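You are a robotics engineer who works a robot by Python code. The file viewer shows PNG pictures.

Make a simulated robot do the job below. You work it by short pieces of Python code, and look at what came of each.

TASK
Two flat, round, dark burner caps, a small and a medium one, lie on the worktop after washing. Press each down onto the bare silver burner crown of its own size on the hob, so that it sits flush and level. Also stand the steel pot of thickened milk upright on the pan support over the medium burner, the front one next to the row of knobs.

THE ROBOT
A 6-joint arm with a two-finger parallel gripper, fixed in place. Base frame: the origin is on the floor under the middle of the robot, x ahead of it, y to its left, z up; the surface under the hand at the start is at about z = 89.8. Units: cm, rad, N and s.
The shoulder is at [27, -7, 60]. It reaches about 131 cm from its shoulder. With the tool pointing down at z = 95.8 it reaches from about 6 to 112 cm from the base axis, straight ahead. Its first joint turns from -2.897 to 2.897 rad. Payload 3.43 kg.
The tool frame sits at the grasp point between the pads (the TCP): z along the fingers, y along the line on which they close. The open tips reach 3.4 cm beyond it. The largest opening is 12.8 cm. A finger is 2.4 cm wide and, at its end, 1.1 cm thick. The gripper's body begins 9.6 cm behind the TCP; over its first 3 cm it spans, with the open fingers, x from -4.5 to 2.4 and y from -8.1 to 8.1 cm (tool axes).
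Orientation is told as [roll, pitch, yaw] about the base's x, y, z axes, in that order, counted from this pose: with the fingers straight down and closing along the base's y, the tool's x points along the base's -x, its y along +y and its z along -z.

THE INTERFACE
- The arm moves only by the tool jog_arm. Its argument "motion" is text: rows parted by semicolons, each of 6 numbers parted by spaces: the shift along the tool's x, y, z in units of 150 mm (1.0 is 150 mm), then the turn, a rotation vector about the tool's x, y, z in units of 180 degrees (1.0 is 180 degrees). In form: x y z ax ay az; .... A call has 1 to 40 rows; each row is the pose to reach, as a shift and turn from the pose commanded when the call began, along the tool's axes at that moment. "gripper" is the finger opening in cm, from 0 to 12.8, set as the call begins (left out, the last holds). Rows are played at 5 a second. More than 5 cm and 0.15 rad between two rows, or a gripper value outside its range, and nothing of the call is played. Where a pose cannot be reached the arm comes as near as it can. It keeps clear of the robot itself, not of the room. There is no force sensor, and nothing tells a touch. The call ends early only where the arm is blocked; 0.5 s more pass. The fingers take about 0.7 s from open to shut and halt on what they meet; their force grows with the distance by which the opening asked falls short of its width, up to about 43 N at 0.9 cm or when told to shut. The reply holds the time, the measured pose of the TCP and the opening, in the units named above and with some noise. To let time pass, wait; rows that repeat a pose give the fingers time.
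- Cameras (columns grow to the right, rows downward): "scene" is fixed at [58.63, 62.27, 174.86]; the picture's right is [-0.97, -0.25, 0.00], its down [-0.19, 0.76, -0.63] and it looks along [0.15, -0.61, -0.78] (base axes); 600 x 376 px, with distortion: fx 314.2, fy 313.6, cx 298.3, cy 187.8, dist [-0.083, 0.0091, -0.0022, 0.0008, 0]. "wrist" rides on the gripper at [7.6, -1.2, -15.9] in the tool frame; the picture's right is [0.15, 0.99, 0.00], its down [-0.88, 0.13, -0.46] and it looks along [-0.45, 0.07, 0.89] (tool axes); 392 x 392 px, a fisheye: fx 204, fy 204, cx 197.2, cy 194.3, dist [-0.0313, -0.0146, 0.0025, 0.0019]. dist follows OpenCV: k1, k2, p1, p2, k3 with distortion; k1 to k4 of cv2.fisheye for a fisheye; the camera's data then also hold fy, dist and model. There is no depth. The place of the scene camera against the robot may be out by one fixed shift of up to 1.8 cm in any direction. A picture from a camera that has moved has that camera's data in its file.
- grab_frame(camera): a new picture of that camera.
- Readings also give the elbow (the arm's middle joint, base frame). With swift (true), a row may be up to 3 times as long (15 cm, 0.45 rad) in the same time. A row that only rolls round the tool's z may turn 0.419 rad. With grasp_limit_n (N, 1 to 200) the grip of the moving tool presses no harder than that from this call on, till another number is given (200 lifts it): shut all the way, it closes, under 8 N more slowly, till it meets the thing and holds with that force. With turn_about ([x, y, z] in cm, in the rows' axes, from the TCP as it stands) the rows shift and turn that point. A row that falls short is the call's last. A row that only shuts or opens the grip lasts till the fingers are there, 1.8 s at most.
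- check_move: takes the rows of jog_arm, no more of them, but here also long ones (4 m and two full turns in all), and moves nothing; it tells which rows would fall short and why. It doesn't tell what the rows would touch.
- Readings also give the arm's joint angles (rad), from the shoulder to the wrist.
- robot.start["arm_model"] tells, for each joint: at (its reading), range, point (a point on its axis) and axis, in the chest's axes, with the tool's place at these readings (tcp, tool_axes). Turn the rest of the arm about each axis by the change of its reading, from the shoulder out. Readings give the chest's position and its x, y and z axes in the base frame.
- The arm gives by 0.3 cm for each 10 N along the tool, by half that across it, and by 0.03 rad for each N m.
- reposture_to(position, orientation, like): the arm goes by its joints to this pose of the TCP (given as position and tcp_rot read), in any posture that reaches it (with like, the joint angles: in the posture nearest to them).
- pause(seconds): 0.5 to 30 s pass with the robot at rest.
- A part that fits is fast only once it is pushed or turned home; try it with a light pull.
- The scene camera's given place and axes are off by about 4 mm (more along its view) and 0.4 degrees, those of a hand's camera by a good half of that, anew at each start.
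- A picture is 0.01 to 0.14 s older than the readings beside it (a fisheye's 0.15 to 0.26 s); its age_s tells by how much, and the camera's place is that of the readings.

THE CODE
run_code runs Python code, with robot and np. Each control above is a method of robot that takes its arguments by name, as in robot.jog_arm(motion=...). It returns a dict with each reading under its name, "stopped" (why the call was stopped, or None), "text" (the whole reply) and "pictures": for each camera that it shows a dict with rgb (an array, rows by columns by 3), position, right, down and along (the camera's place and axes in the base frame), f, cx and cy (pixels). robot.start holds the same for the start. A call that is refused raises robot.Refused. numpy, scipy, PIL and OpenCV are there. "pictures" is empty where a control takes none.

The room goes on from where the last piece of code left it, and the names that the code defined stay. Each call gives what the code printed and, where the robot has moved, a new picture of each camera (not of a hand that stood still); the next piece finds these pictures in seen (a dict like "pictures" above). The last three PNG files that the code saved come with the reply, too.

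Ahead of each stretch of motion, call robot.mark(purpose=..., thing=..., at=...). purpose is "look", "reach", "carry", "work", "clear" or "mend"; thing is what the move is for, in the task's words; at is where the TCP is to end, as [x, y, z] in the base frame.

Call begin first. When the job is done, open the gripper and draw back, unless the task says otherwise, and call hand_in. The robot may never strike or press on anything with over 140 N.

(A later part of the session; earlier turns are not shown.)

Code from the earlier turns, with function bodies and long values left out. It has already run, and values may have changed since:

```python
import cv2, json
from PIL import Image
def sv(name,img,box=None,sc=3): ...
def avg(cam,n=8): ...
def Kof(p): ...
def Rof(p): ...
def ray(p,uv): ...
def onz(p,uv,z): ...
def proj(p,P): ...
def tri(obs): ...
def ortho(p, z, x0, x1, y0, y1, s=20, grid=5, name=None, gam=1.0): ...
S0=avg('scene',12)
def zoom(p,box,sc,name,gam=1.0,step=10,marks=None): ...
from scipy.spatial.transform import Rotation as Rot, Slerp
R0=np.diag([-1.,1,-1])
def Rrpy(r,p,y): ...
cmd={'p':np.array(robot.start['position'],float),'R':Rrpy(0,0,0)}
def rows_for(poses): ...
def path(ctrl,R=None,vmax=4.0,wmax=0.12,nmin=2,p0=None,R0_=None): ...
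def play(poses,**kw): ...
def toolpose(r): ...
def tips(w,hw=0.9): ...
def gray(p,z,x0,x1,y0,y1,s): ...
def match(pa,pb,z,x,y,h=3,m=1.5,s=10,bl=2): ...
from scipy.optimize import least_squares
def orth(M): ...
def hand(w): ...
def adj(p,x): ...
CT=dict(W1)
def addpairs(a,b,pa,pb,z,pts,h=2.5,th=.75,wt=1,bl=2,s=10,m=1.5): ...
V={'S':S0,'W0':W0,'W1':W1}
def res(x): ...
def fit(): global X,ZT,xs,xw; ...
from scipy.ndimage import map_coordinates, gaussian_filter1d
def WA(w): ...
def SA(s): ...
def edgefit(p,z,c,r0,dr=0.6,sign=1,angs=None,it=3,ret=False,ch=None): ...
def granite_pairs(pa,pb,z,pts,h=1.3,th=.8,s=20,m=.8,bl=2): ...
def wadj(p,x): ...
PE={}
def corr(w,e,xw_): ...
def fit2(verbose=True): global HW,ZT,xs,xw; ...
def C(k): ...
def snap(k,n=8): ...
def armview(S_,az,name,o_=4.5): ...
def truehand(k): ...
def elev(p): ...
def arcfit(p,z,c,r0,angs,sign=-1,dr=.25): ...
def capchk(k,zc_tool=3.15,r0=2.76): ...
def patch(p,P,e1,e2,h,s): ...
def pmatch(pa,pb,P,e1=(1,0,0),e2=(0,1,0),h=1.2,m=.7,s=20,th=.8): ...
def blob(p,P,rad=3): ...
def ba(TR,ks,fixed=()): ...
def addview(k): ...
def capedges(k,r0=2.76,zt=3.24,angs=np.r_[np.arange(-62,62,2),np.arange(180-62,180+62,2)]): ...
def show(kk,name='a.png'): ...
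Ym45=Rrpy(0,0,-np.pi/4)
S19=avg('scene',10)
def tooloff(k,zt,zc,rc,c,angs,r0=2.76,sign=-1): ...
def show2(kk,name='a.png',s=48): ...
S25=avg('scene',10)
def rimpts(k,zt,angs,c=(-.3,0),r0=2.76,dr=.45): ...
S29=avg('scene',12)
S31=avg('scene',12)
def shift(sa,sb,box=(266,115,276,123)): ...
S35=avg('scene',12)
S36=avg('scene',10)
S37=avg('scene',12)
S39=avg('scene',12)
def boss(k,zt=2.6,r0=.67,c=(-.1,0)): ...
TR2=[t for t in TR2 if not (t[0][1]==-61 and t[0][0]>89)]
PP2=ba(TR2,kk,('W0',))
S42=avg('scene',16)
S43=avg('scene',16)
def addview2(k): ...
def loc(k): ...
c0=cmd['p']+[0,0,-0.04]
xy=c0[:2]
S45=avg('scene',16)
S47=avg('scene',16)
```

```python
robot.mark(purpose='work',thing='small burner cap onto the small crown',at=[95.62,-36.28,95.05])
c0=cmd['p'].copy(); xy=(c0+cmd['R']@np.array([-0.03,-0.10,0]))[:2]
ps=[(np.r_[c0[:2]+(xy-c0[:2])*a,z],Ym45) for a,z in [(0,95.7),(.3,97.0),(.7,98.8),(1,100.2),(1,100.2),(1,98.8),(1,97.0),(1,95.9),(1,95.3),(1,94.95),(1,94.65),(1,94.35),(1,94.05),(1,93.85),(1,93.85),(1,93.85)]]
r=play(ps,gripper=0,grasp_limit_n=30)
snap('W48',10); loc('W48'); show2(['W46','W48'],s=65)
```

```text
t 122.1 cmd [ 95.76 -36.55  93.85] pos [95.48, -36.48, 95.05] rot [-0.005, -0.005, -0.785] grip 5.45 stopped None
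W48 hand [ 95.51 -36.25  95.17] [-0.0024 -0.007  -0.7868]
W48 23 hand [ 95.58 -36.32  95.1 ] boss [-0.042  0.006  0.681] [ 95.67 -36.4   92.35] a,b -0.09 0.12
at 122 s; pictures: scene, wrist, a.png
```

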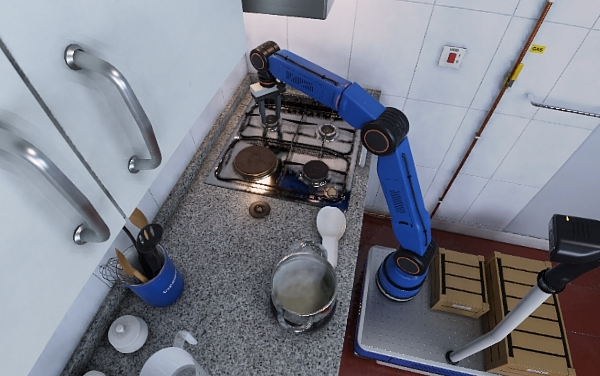

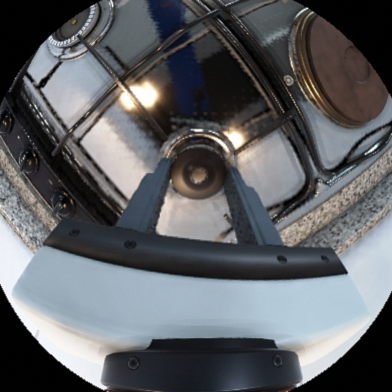

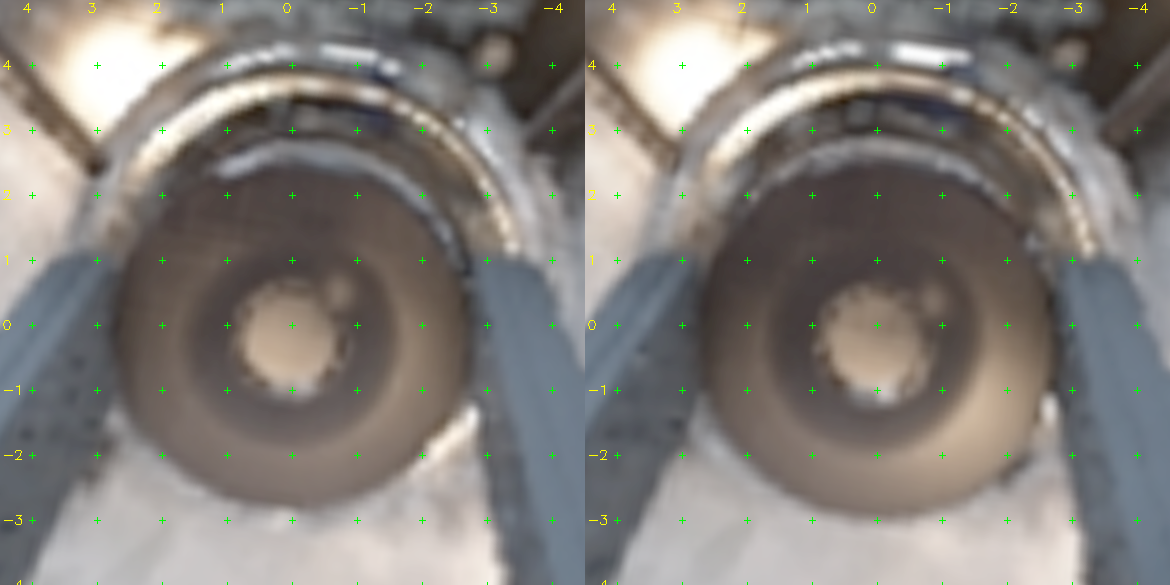

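```python
robot.mark(purpose='mend',thing='small burner cap',at=[95.68,-36.22,95.1])
r=play([(np.r_[xy,z],Ym45) for z in (94.3,94.65,94.75)])
xy1=np.array([95.81,-36.43])
r=play([(np.r_[xy,94.75],Ym45)]*3+[(np.r_[xy1,94.73],Ym45)]*2,gripper=5.65,grasp_limit_n=3)
snap('W49',10); loc('W49'); show2(['W43','W48','W49'])
S49=avg('scene',16)
Image.fromarray(np.hstack([zoom(s_,(259,108,283,132),20,'b.png',.6,4) for s_ in (S43,S49)])).save('b.png')
```

```text
t 122.9 cmd [ 95.76 -36.55  94.75] pos [95.66, -36.42, 95.16] rot [-0.004, -0.002, -0.785] grip 5.45 stopped None
t 124.4 cmd [ 95.81 -36.43  94.73] pos [95.63, -36.28, 95.08] rot [0.003, -0.001, -0.785] grip 5.65 stopped None
W49 hand [ 95.74 -36.11  95.06] [ 0.0009  0.001  -0.7859]
W49 22 hand [ 95.68 -36.24  95.08] boss [-0.069 -0.103  0.682] [ 95.7  -36.39  92.35] a,b -0.11 0.15
at 124 s; pictures: scene, wrist, a.png, b.png
```

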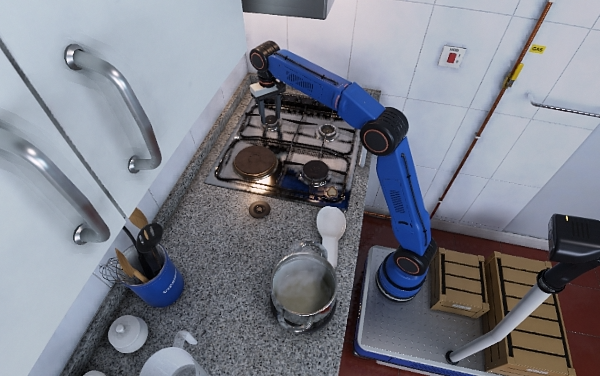

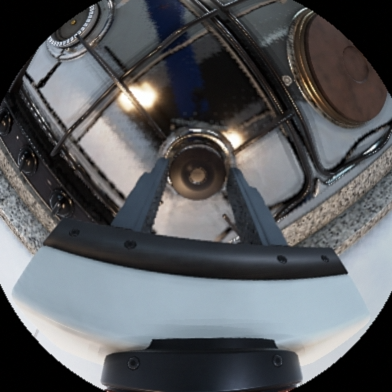

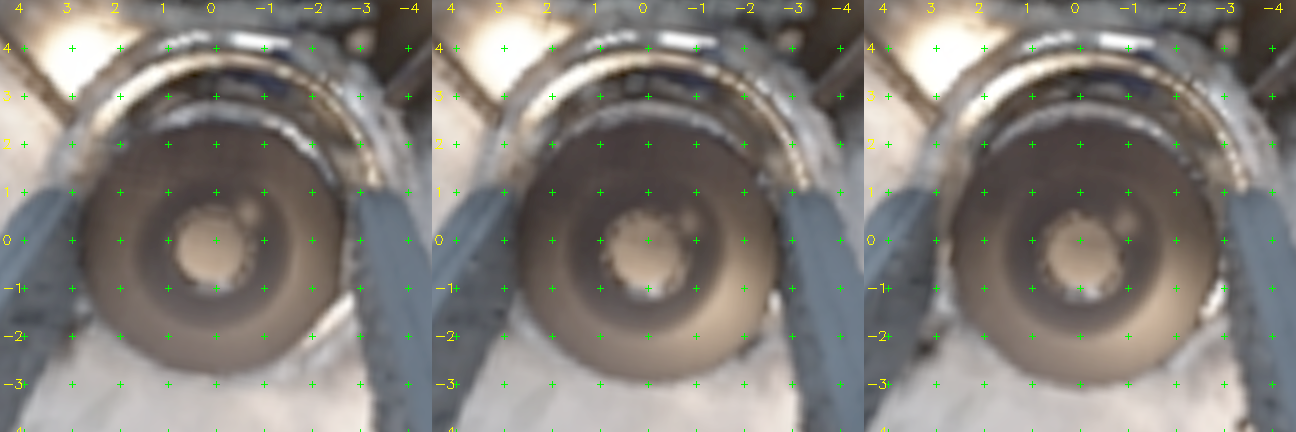

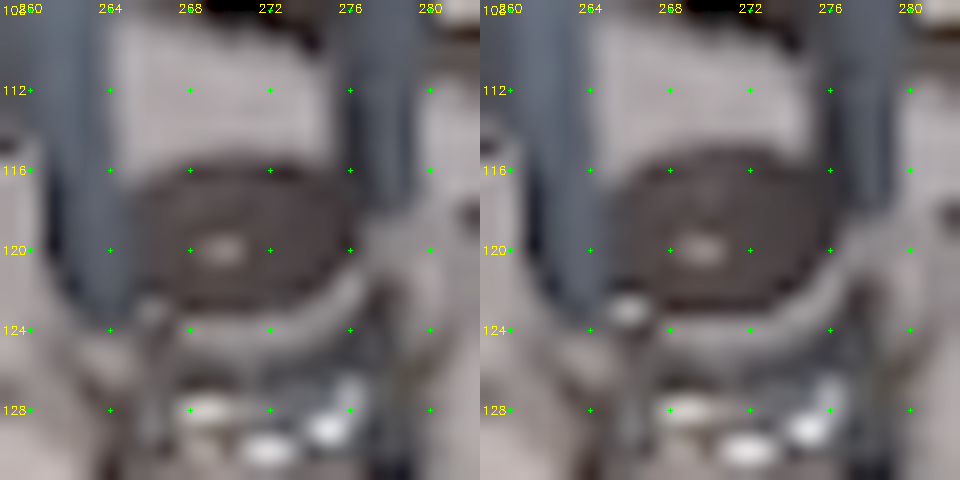

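```python
for k in ('W31','W47','W39'):
    PE[k]=np.zeros(6); loc(k)
ims=[]
for k in ('W31','W47','W25','W29','W46','W49'):
    im=ortho(C(k),91.3,90.6,100.4,-41.3,-31.5,46,grid=1,gam=.6)
    cv2.circle(im,(int((-31.5+36.42)*46),int((100.4-95.52)*46)),int(2.7*46),(255,0,0),1); cv2.putText(im,k,(380,440),0,.7,(255,255,0),2); ims.append(im)
Image.fromarray(np.vstack([np.hstack(ims[:3]),np.hstack(ims[3:])])).save('a.png')
Image.fromarray(np.vstack([np.hstack([zoom(s_,(259,108,283,134),18,'b.png',.6,4) for s_ in ss]) for ss in ((S0,S25,S31),(S39,S47,S49))])).save('b.png')
```

```text
W31 22 hand [ 95.42 -36.35  95.77] boss [-0.12  -0.005  0.657] [ 95.77 -36.62  92.35] a,b -0.32 0.04
W47 22 hand [ 95.71 -36.25  95.71] boss [-0.01  -0.011  0.654] [ 95.96 -36.46  92.35] a,b -0.34 0.29
W39 22 hand [ 95.65 -36.18  95.6 ] boss [0.032 0.007 0.669] [ 95.84 -36.29  92.35] a,b -0.13 0.32
at 124 s; pictures: a.png, b.png
```

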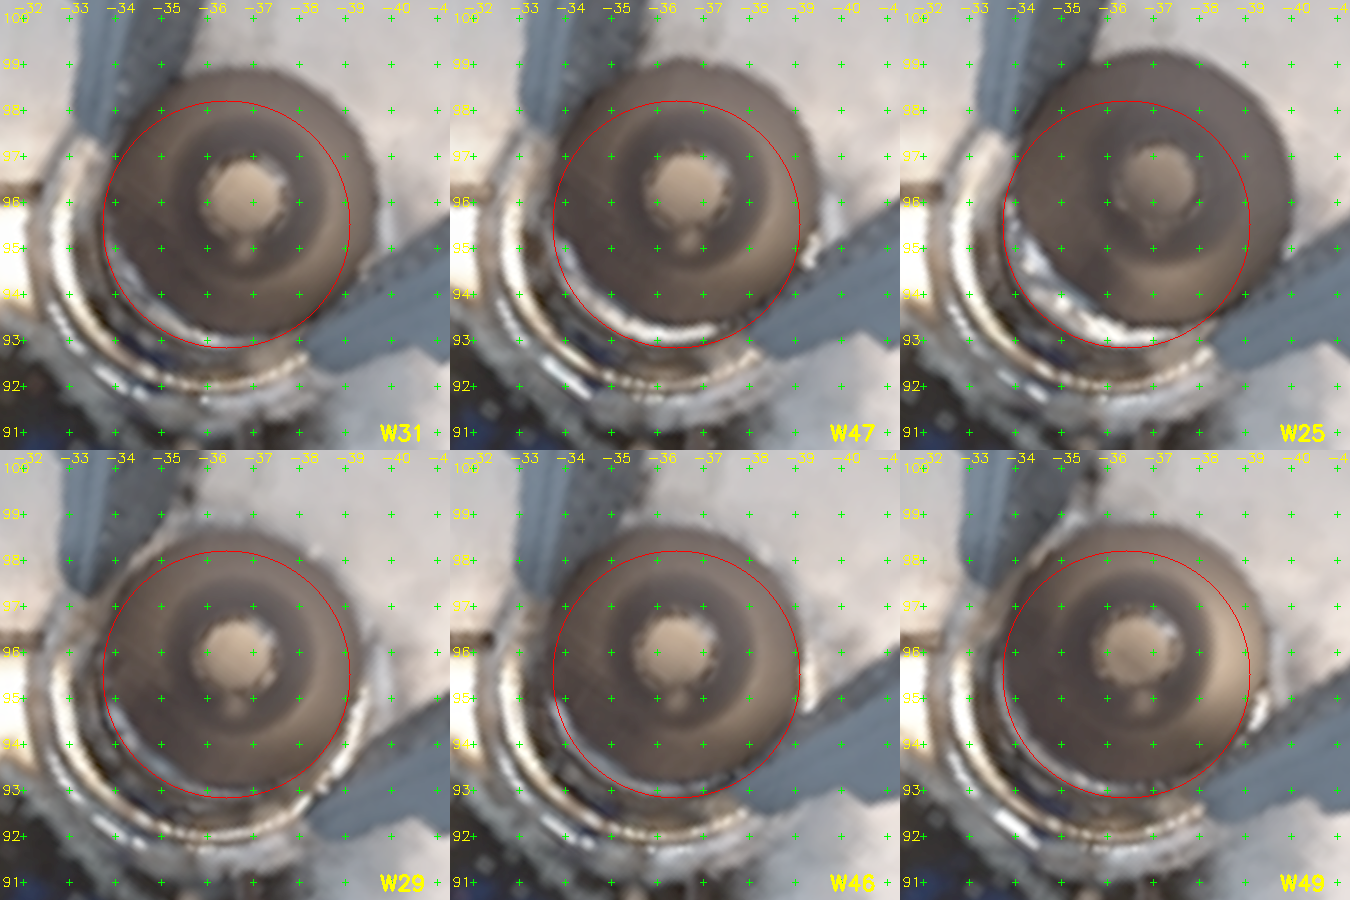

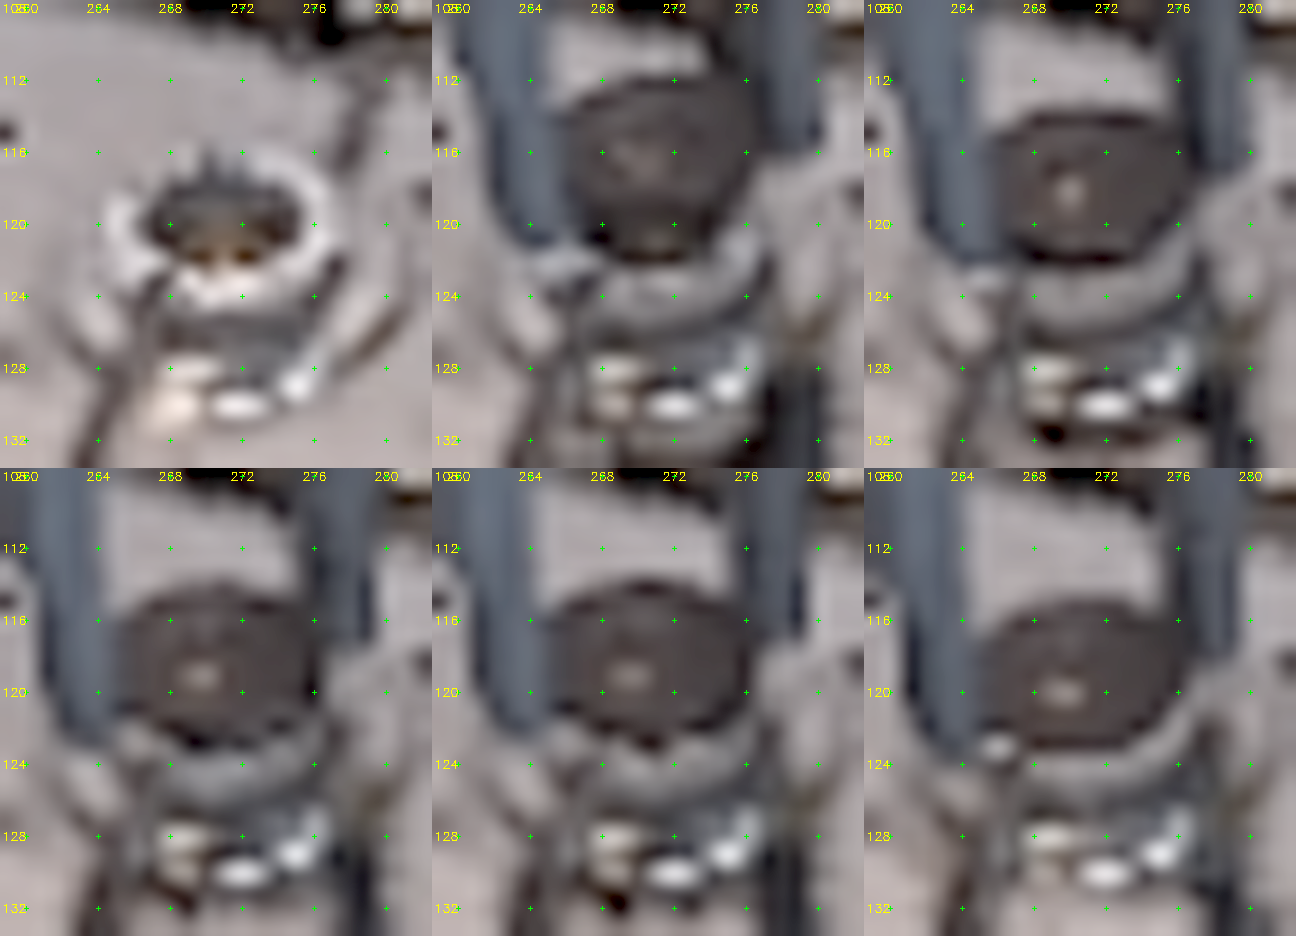

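```python
g=lambda s:cv2.cvtColor(s['rgb'],cv2.COLOR_RGB2GRAY).astype(float)
np.set_printoptions(linewidth=200,suppress=True)
for n_,s_ in (('S0',S0),('S19',S19),('S29',S29),('S31',S31),('S35',S35),('S36',S36),('S37',S37),('S39',S39),('S42',S42),('S47',S47),('S49',S49)):
    G_=g(s_); print(n_,'col272',G_[122:129,272].round().astype(int),'col274',G_[121:128,274].round().astype(int),'row123',G_[123,273:280].round().astype(int),'row124',G_[124,273:280].round().astype(int))
for k in ('W31','W39','W47','W25','W21','W32'):
    p=C(k); out=[]
    for ang in (110,135,160,185):
        rr=np.linspace(2.3,3.3,51); aa=np.radians(np.arange(ang-10,ang+11,2))
        v=np.mean([map_coordinates(g(p),proj(p,np.c_[95.52+rr*np.cos(a),-36.42+rr*np.sin(a),np.full(51,91.3)])[:,::-1].T,order=3) for a in aa],0)
        out.append((round(rr[np.gradient(v).argmin()],2),round(rr[15:][v[15:].argmin()],2)))
    print(k,[(float(a),float(b)) for a,b in out])
```

```text
S0 col272 [ 32 207 173  68  49  65  76] col274 [ 30 134 138 109  61  41  62] row123 [169 138 138  89  37  99 136] row124 [139 109  74  37  71 145 162]
S19 col272 [32 41 95 62 30 39 52] col274 [27 20 76 80 39 35 60] row123 [ 84  76 100  93  29  21  77] row124 [91 80 57 23 21 19 64]
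S29 col272 [30 27 98 61 29 41 57] col274 [31 22 71 88 43 35 61] row123 [41 71 97 78 22 16 48] row124 [99 88 68 36 24 17 62]
S31 col272 [ 4 85 95 73 35 49 49] col274 [24 45 88 77 43 37 63] row123 [ 96  88  94  71  21  62 112] row124 [84 77 65 35 30 49 91]
S35 col272 [30 29 96 61 30 37 45] col274 [30 22 81 82 43 36 61] row123 [ 41  81 109  76  22  16  55] row124 [95 82 61 34 26 18 64]
S36 col272 [16 18 60 75 42 52 64] col274 [13 17 52 81 54 31 52] row123 [ 19  52  94  70  37  89 124] row124 [ 68  81  70  32  66 130 147]
S37 col272 [33 39 83 71 37 36 55] col274 [30 28 64 85 52 30 51] row123 [35 64 93 67 23 17 55] row124 [94 85 69 27 24 24 65]
S39 col272 [ 36  25 104  76  42  32  41] col274 [39 17 77 79 52 33 61] row123 [ 46  77  66  59  30  63 106] row124 [79 79 70 37 43 67 86]
S42 col272 [ 33  25 114  71  37  34  41] col274 [ 30  22 101  91  54  31  57] row123 [ 40 101 120  94  26  21  62] row124 [102  91  76  41  23  17  62]
S47 col272 [34 66 95 72 41 30 39] col274 [20 14 79 83 53 32 60] row123 [ 98  79  69  62  27  62 112] row124 [84 83 73 39 35 53 95]
S49 col272 [ 31  28 107  74  39  44  79] col274 [27 19 91 89 53 32 55] row123 [ 39  91 111  75  24  35  70] row124 [101  89  69  36  30  35  73]
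W31 [(2.7, 2.8), (2.72, 3.3), (2.62, 3.2), (2.68, 2.8)]
W39 [(2.8, 3.26), (2.74, 3.3), (2.62, 3.16), (2.58, 2.66)]
W47 [(2.82, 3.14), (2.58, 3.3), (2.6, 3.1), (2.54, 2.7)]
W25 [(2.3, 2.8), (2.6, 2.82), (2.58, 3.14), (2.6, 2.78)]
W21 [(2.62, 2.8), (2.54, 3.3), (2.54, 3.3), (2.58, 2.78)]
W32 [(2.46, 3.26), (2.38, 3.26), (2.6, 3.3), (2.64, 2.88)]
at 124 s; pictures: none, as the robot has not moved
```

```python
c0=cmd['p']+cmd['R']@np.array([0.02,0.11,0])
r=play([(c0,Ym45)]*2)
snap('W50',10); loc('W50'); show2(['W43','W49','W50'])
```

```text
t 125.1 cmd [ 95.87 -36.34  94.73] pos [95.7, -36.18, 95.16] rot [-0.001, 0.005, -0.783] grip 5.65 stopped None
W50 hand [ 95.77 -36.14  95.1 ] [-0.0007  0.002  -0.7857]
W50 22 hand [ 95.7  -36.13  95.11] boss [-0.088 -0.061  0.66 ] [ 95.76 -36.27  92.35] a,b -0.07 0.28
at 125 s; pictures: scene, wrist, a.png
```

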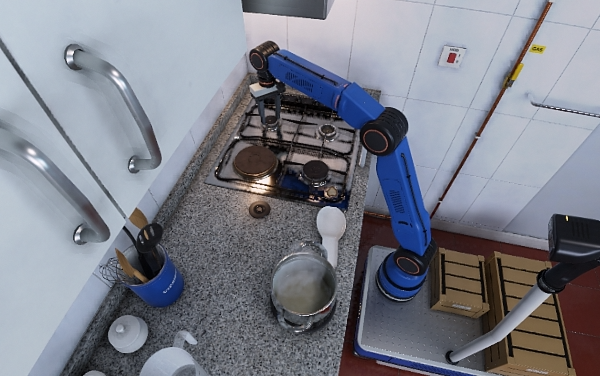

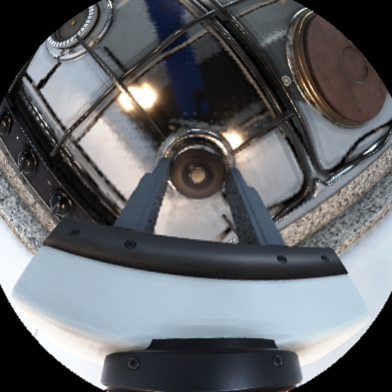

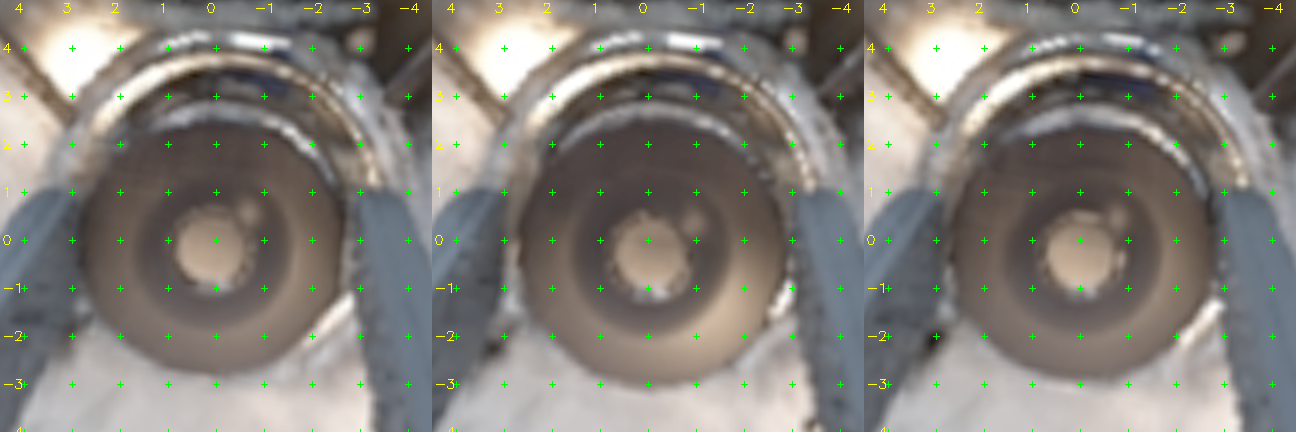

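```python
robot.mark(purpose='work',thing='press the small burner cap home',at=[95.69,-36.2,95.05])
c0=cmd['p']+cmd['R']@np.array([0.0,-0.05,0]); xy=c0[:2]
r=play([(np.r_[xy,z],Ym45) for z in (94.71,94.71,94.71,94.71,94.5,94.2,93.95,93.8,93.8,93.8)],gripper=0,grasp_limit_n=32)
snap('W51',8); loc('W51')
r=play([(np.r_[xy,z],Ym45) for z in (94.2,94.55,94.7)])
r=play([(np.r_[xy,94.7],Ym45)],gripper=6.6)
snap('W52',10); loc('W52'); show2(['W50','W51','W52'])
S52=avg('scene',12)
for z in (90.21,): print('medium cap now',edgefit(SA(S52),z,(86.15,7.25),3.6),'before',edgefit(SA(S0),z,(86.15,7.25),3.6))
```

```text
t 127.7 cmd [ 95.84 -36.37  93.8 ] pos [95.68, -36.26, 95.04] rot [0.0, -0.002, -0.787] grip 5.45 stopped None
W51 hand [ 95.74 -36.08  95.06] [ 0.0011 -0.0038 -0.7875]
W51 23 hand [ 95.7  -36.19  95.02] boss [-0.079 -0.01   0.662] [ 95.78 -36.27  92.35] a,b -0.08 0.28
t 128.5 cmd [ 95.84 -36.37  94.7 ] pos [95.69, -36.28, 95.05] rot [-0.001, 0.001, -0.785] grip 5.45 stopped None
t 129.6 cmd [ 95.84 -36.37  94.7 ] pos [95.7, -36.21, 95.07] rot [-0.001, 0.001, -0.785] grip 6.66 stopped None
W52 hand [ 95.68 -36.1   95.01] [ 0.0013  0.0013 -0.7866]
W52 23 hand [ 95.7  -36.13  95.06] boss [-0.101 -0.057  0.658] [ 95.77 -36.26  92.35] a,b -0.07 0.29
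medium cap now (array([86.159,  7.225,  3.612]), 0.05) before (array([86.153,  7.23 ,  3.614]), 0.051)
at 130 s; pictures: scene, wrist, a.png
```

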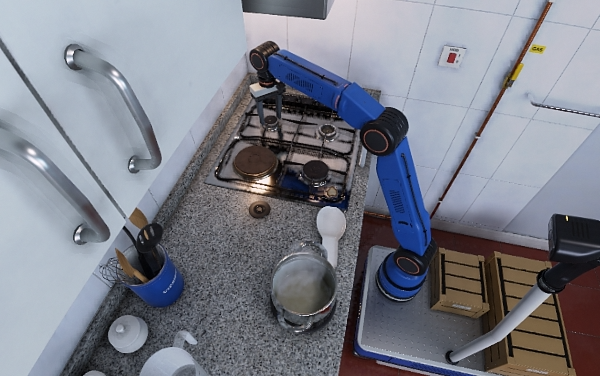

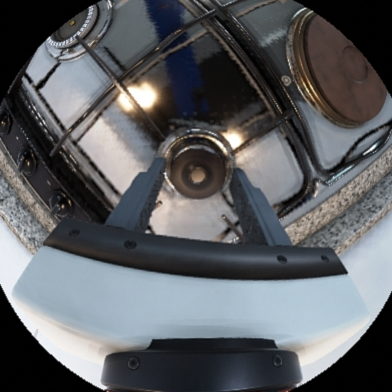

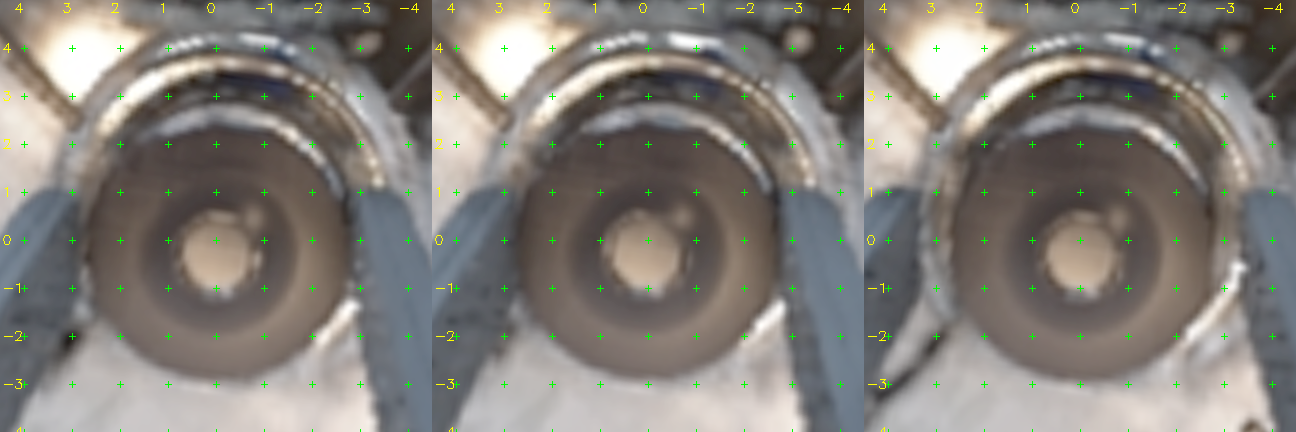

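```python
robot.mark(purpose='reach',thing='medium burner cap',at=[86.15,7.25,93.4])
off=np.array([-0.15,0.05,0.40]); c0=cmd['p'].copy()
ps=path([c0+[0,0,7],c0+[0,0.5,7],np.array([86.5,6,102.5])-off,np.array([86.15,7.25,101])-off,np.array([86.15,7.25,95.4])-off],vmax=3.6)
print([(q[0]+off).round(1).tolist() for q in ps])
```

```text
[[95.7, -36.3, 95.2], [95.7, -36.3, 96.1], [95.6, -35.9, 97.9], [95.2, -33.8, 99.8], [94.4, -30.5, 100.7], [93.7, -27.0, 101.2], [92.9, -23.5, 101.4], [92.2, -20.0, 101.6], [91.4, -16.5, 101.6], [90.7, -13.1, 101.6], [89.9, -9.6, 101.5], [89.1, -6.1, 101.3], [88.4, -2.6, 101.0], [87.6, 0.8, 100.5], [86.9, 4.1, 99.7], [86.3, 6.6, 98.1], [86.2, 7.2, 96.3], [86.2, 7.2, 95.5], [86.2, 7.2, 95.4]]
at 130 s; pictures: none, as the robot has not moved
```

```python
r=play(ps,gripper=10,grasp_limit_n=30)
snap('W53',10); S53=avg('scene',12)
pts=[(x,y) for x in np.arange(66,100,2.) for y in np.arange(3,28,2.) if min(np.hypot(x-86,y-7)-1,99)>5]
G=granite_pairs(C('W53'),C('W1'),ZT,pts); print(len(G))
def locg(k,G,ref):
    P=onz(ref,G[:,1],ZT)
    f=lambda x:np.r_[((onz(corr(V[k],x,xw),G[:,0],ZT)-P)[:,:2]/.03).ravel(),x/[.12,.12,.12,.006,.006,.004]]
    PE[k]=least_squares(f,np.zeros(6),loss='soft_l1').x; p,R=truehand(k); print(k,PE[k].round(3),'true',p.round(2),Rot.from_matrix(R@R0).as_euler('xyz').round(3))
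locg('W53',G,C('W1'))
print(edgefit(C('W53'),90.21,(86.15,7.25),3.6),edgefit(SA(S53),90.21,(86.15,7.25),3.6))
sv('a.png',V['W53']['rgb'],None,3); zoom(S53,(255,105,287,137),20,'b.png',.6,0)
```

```text
t 134.4 cmd [86.3  7.2 95. ] pos [86.12, 7.29, 95.34] rot [-0.001, 0.003, -0.785] grip 9.98 stopped None
W53 hand [86.18  7.41 95.35] [-0.0003  0.0015 -0.7858]
115
W53 [-0.172  0.269  0.109 -0.003 -0.001  0.001] true [86.01  7.68 95.46] [-0.002 -0.001 -0.784]
(array([86.171,  7.202,  3.611]), 0.03) (array([86.152,  7.234,  3.616]), 0.051)
at 134 s; pictures: scene, wrist, a.png, b.png
```

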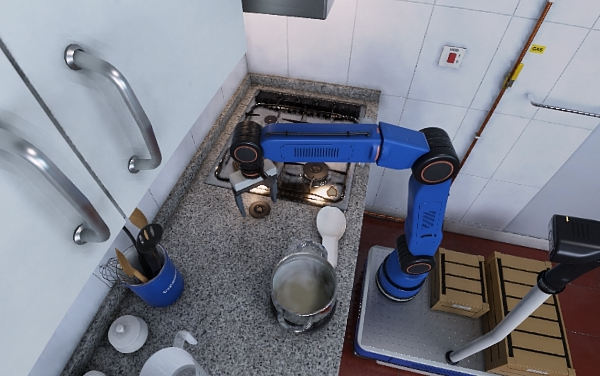

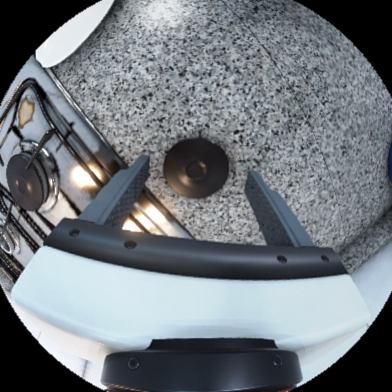

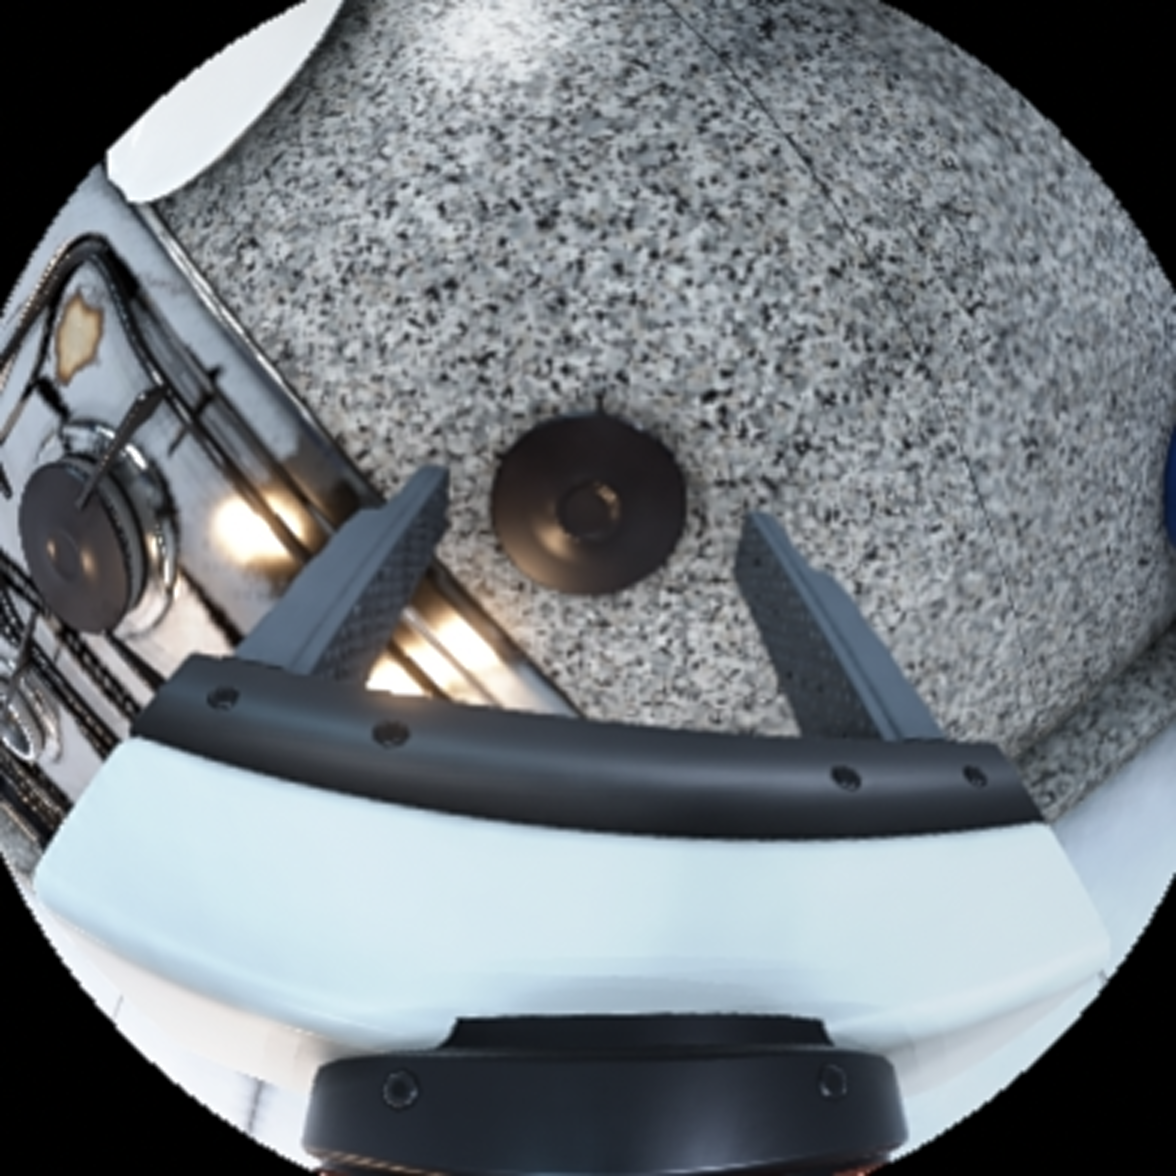

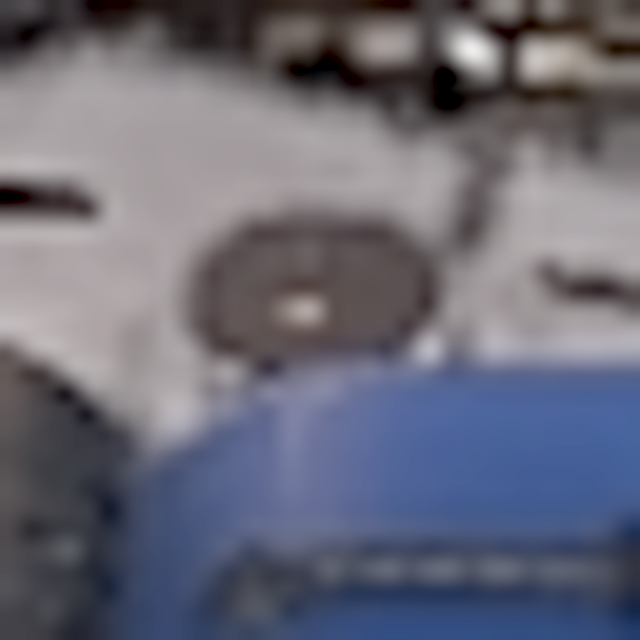

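```python
r=play(path([cmd['p']+[0.16,-0.45,-1.2],cmd['p']+[0.16,-0.46,-2.02]],vmax=.9))
if abs(r['position'][2]-93.35)<0.35:
    r=play([(cmd['p'].copy(),Ym45)],gripper=0,grasp_limit_n=30)
snap('W54',10)
G=granite_pairs(C('W54'),C('W53'),ZT,pts,m=1.0); locg('W54',G,C('W53'))
p,R=truehand('W54'); ct=adj(CT,xw); ct['rgb']=V['W54']['rgb']; zt=p[2]-90.21
print(zt,edgefit(ct,zt,(0,0),3.6,dr=.4,angs=np.r_[np.arange(-60,61,3),np.arange(120,241,3)]))
def show3(kk,name='a.png',s=44,zt=3.24):
    ims=[]
    for k in kk:
        ct=adj(CT,xw); ct['rgb']=V[k]['rgb']; ims.append(ortho(ct,zt,-4.5,6,-5.3,5.3,s,grid=1,gam=.6))
    Image.fromarray(np.hstack(ims)).save(name)
show3(['W53','W54'],s=60)
```

```text
t 135.6 cmd [86.46  6.74 92.98] pos [86.29, 6.81, 93.47] rot [-0.001, 0.001, -0.785] grip 9.97 stopped None
t 137.6 cmd [86.46  6.74 92.98] pos [86.3, 6.86, 93.47] rot [-0.002, 0.001, -0.784] grip 7.11 stopped None
W54 hand [86.5   6.97 93.39] [ 0.0006  0.0004 -0.785 ]
W54 [-0.288  0.176  0.116 -0.003 -0.     0.001] true [86.21  7.14 93.5 ] [-0.002 -0.002 -0.784]
3.2934131691696393 (array([ 0.074, -0.016,  3.615]), 0.035)
at 138 s; pictures: scene, wrist, a.png
```

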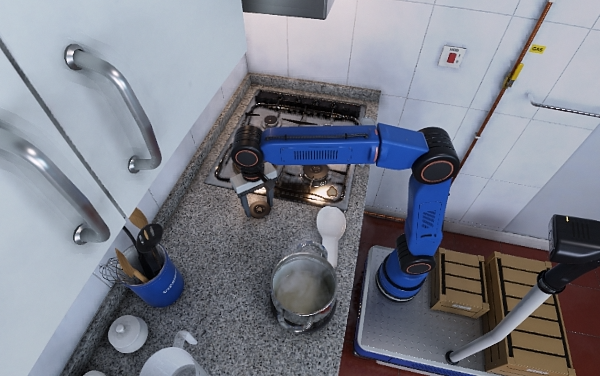

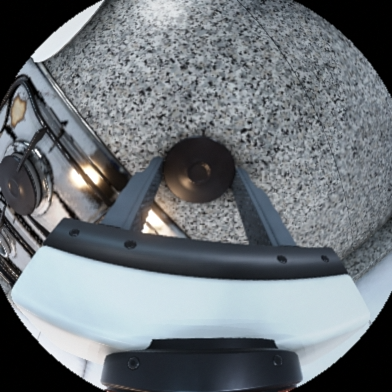

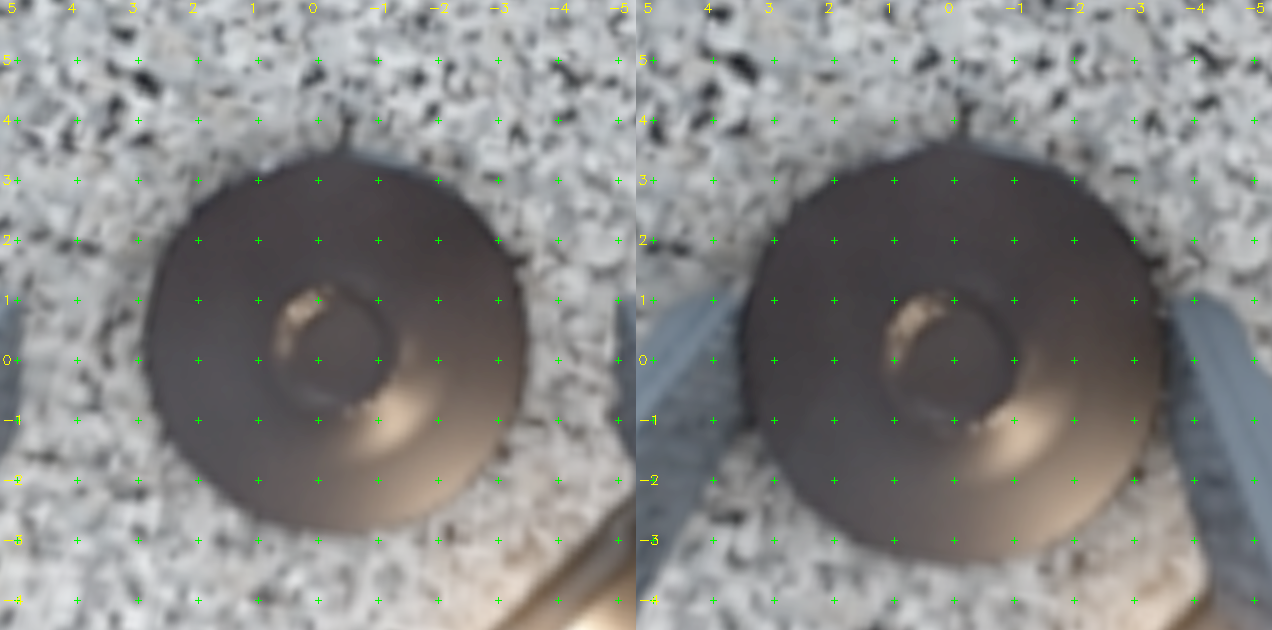

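```python
robot.mark(purpose='carry',thing='medium burner cap',at=[71.7,-36.3,95.1])
c0=cmd['p'].copy()
ps=path([c0+[0,0,8],np.array([84,-5,102])-off,np.array([82,-33,101])-off,np.array([77.2,-36.0,100.5])-off],vmax=3.6)
print([(q[0]+off).round(1).tolist() for q in ps])
r=play(ps)
snap('W55',12); S55=avg('scene',10)
sv('a.png',V['W55']['rgb'],None,3); ortho(C('W55'),91.6,62,84,-46,-26,45,grid=2,name='b.png')
```

```text
[[86.3, 6.8, 93.5], [86.3, 6.7, 94.4], [86.2, 6.0, 96.3], [85.8, 3.7, 98.3], [85.3, 0.4, 99.6], [84.8, -3.0, 100.3], [84.3, -6.4, 100.7], [83.8, -9.9, 100.9], [83.3, -13.4, 101.1], [82.8, -16.9, 101.1], [82.2, -20.3, 101.1], [81.6, -23.8, 101.1], [80.9, -27.2, 101.0], [80.0, -30.6, 100.9], [78.9, -33.5, 100.7], [77.9, -35.3, 100.6], [77.3, -35.9, 100.5], [77.2, -36.0, 100.5]]
t 142.3 cmd [ 77.35 -36.05 100.1 ] pos [77.17, -35.88, 100.5] rot [-0.002, 0.003, -0.784] grip 7.11 stopped None
W55 hand [ 77.23 -35.84 100.52] [ 0.0007  0.0021 -0.7881]
at 142 s; pictures: scene, wrist, a.png, b.png
```

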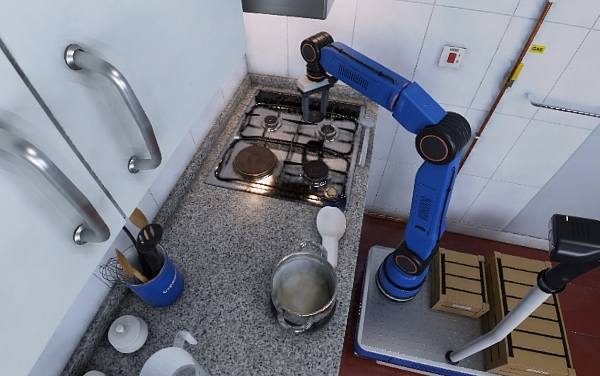

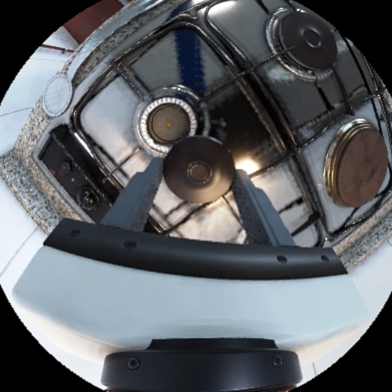

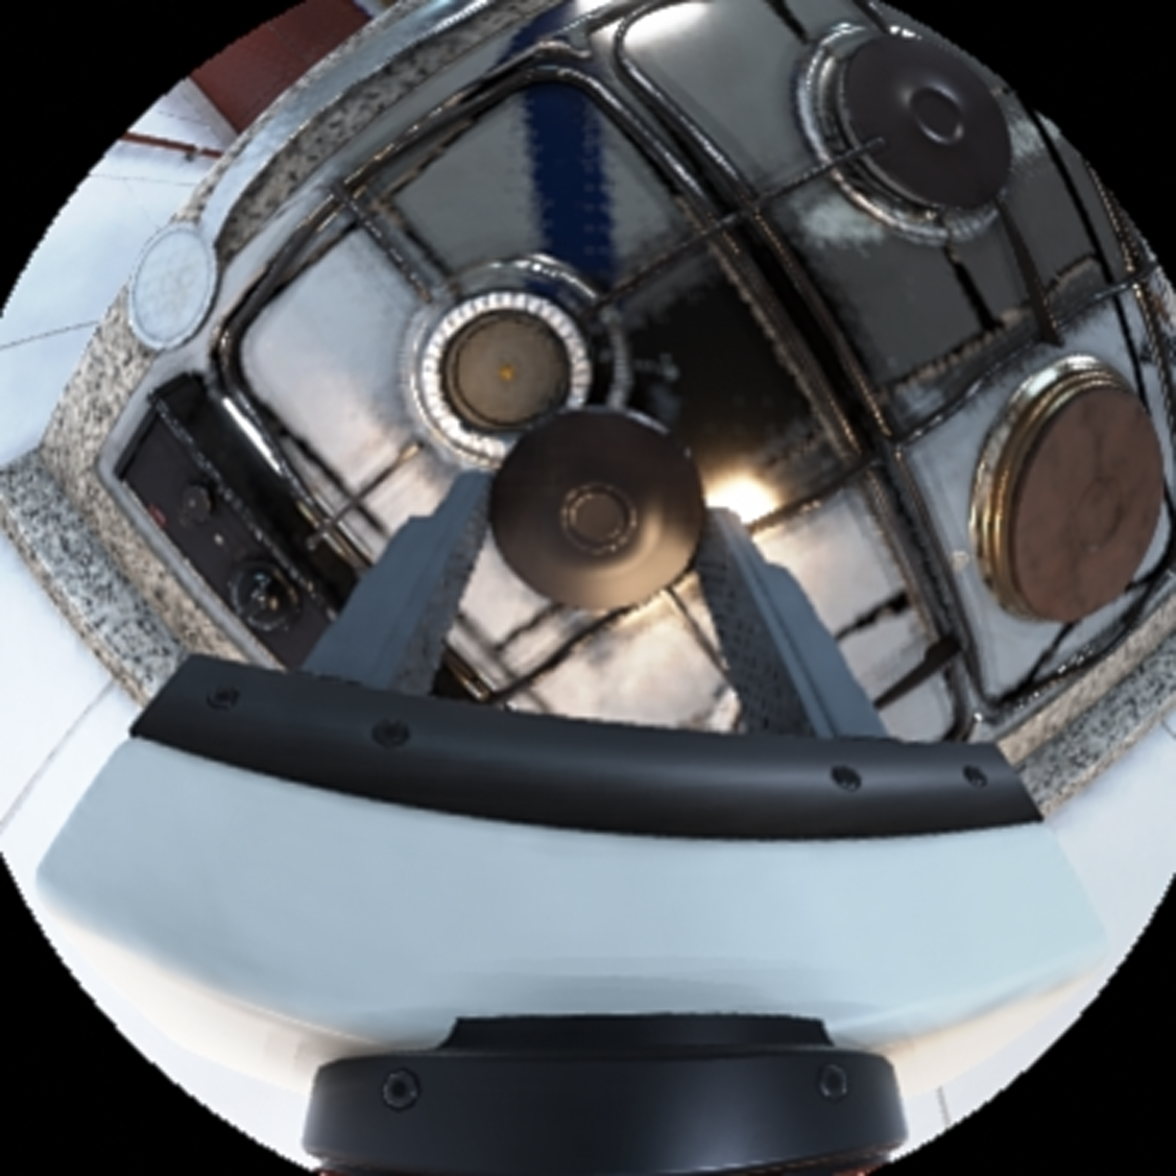

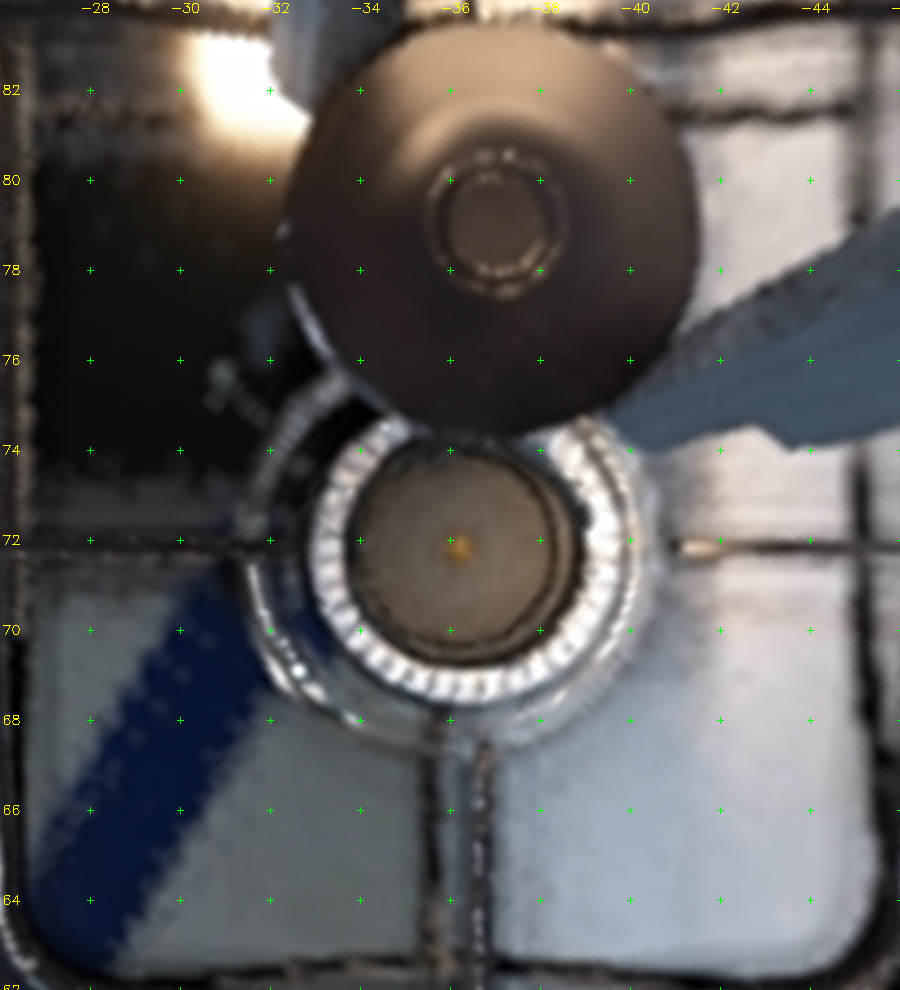

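```python
p=C('W55')
print(edgefit(p,91.6,(71.8,-36.35),2.7,dr=.4,sign=1))
print(edgefit(p,91.6,(71.8,-36.35),3.45,dr=.3,sign=-1))
ortho(p,91.6,65,82,-44,-28,50,grid=1,name='a.png',gam=.8)
Image.fromarray(V['W55']['rgb']).resize((784,784),Image.BICUBIC).save('b.png')
print(list(V.keys()))
```

```text
(array([ 71.811, -36.349,   2.75 ]), 0.034)
(array([ 71.807, -36.354,   3.408]), 0.025)
['S', 'W0', 'W1', 'W2', 'W3', 'W4', 'W5', 'W6', 'W7', 'W8', 'W9', 'W10', 'W11', 'W12', 'W13', 'W14', 'W15', 'W16', 'W17', 'W18', 'W19', 'W20', 'W21', 'W22', 'W23', 'W24', 'W25', 'W26', 'W27', 'W28', 'W29', 'W30', 'W31', 'W32', 'W33', 'W34', 'W35', 'W36', 'W37', 'W38', 'W39', 'W40', 'W41', 'W42', 'W43', 'W44', 'W45', 'W46', 'W47', 'W48', 'W49', 'W50', 'W51', 'W52', 'W53', 'W54', 'W55']
at 142 s; pictures: a.png, b.png
```

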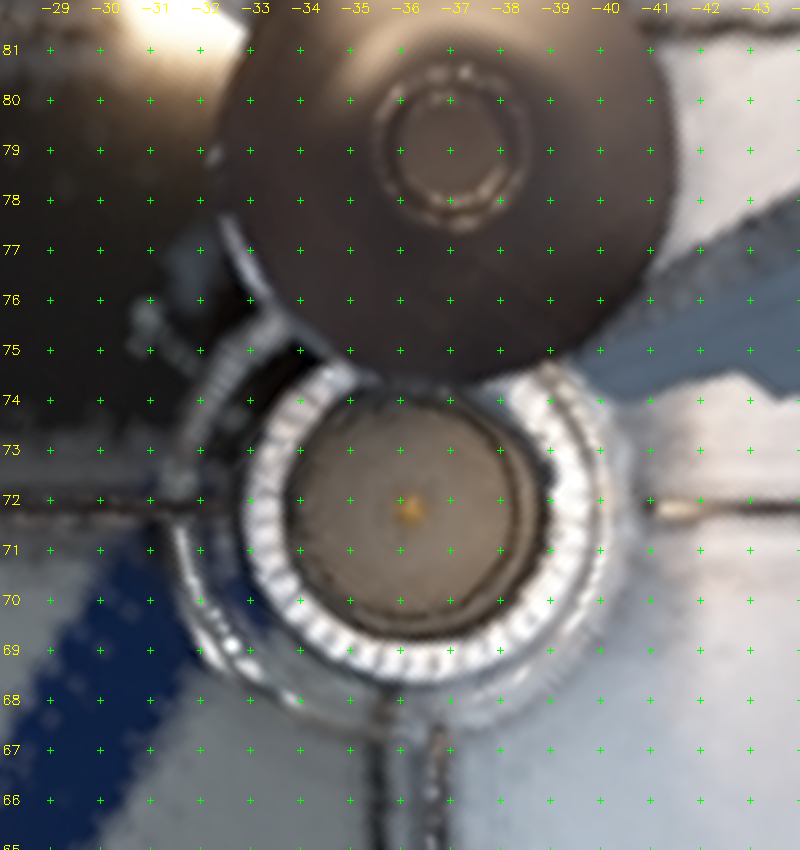

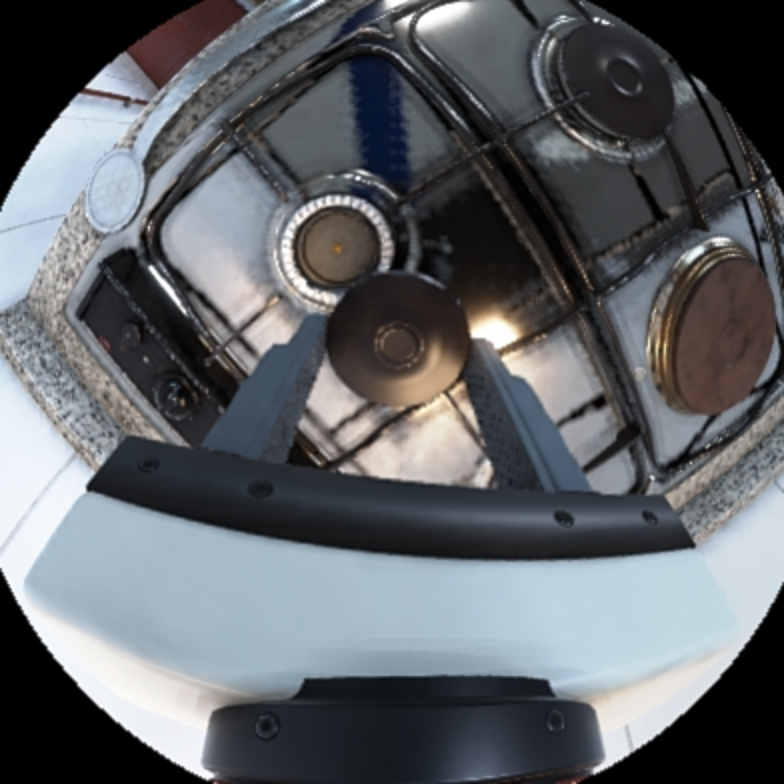

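```python
robot.mark(purpose='carry',thing='medium burner cap',at=[71.85,-36.4,95.1])
r=play(path([(73.0,-36.45,100.0),(71.96,-36.55,99.8),(71.96,-36.55,98.0),(71.96,-36.55,95.7)],vmax=1.5))
snap('W56',12)
print(hand(V['W55'])[0],Rot.from_matrix(hand(V['W55'])[1]@R0).as_euler('xyz'))
a=ortho(C('W55'),91.6,65,79,-43,-29,45,grid=1,gam=.8); b=ortho(C('W56'),91.6,65,79,-43,-29,45,grid=1,gam=.8)
Image.fromarray(np.hstack([a,b])).save('a.png')
```

```text
t 144.2 cmd [ 71.96 -36.55  95.7 ] pos [71.85, -36.46, 95.85] rot [-0.001, 0.005, -0.785] grip 7.11 stopped None
W56 hand [ 71.9  -36.36  95.93] [ 0.0004  0.002  -0.7869]
[ 77.23360352 -35.84066412 100.52449861] [ 0.00065297  0.00214803 -0.78808918]
at 144 s; pictures: scene, wrist, a.png
```

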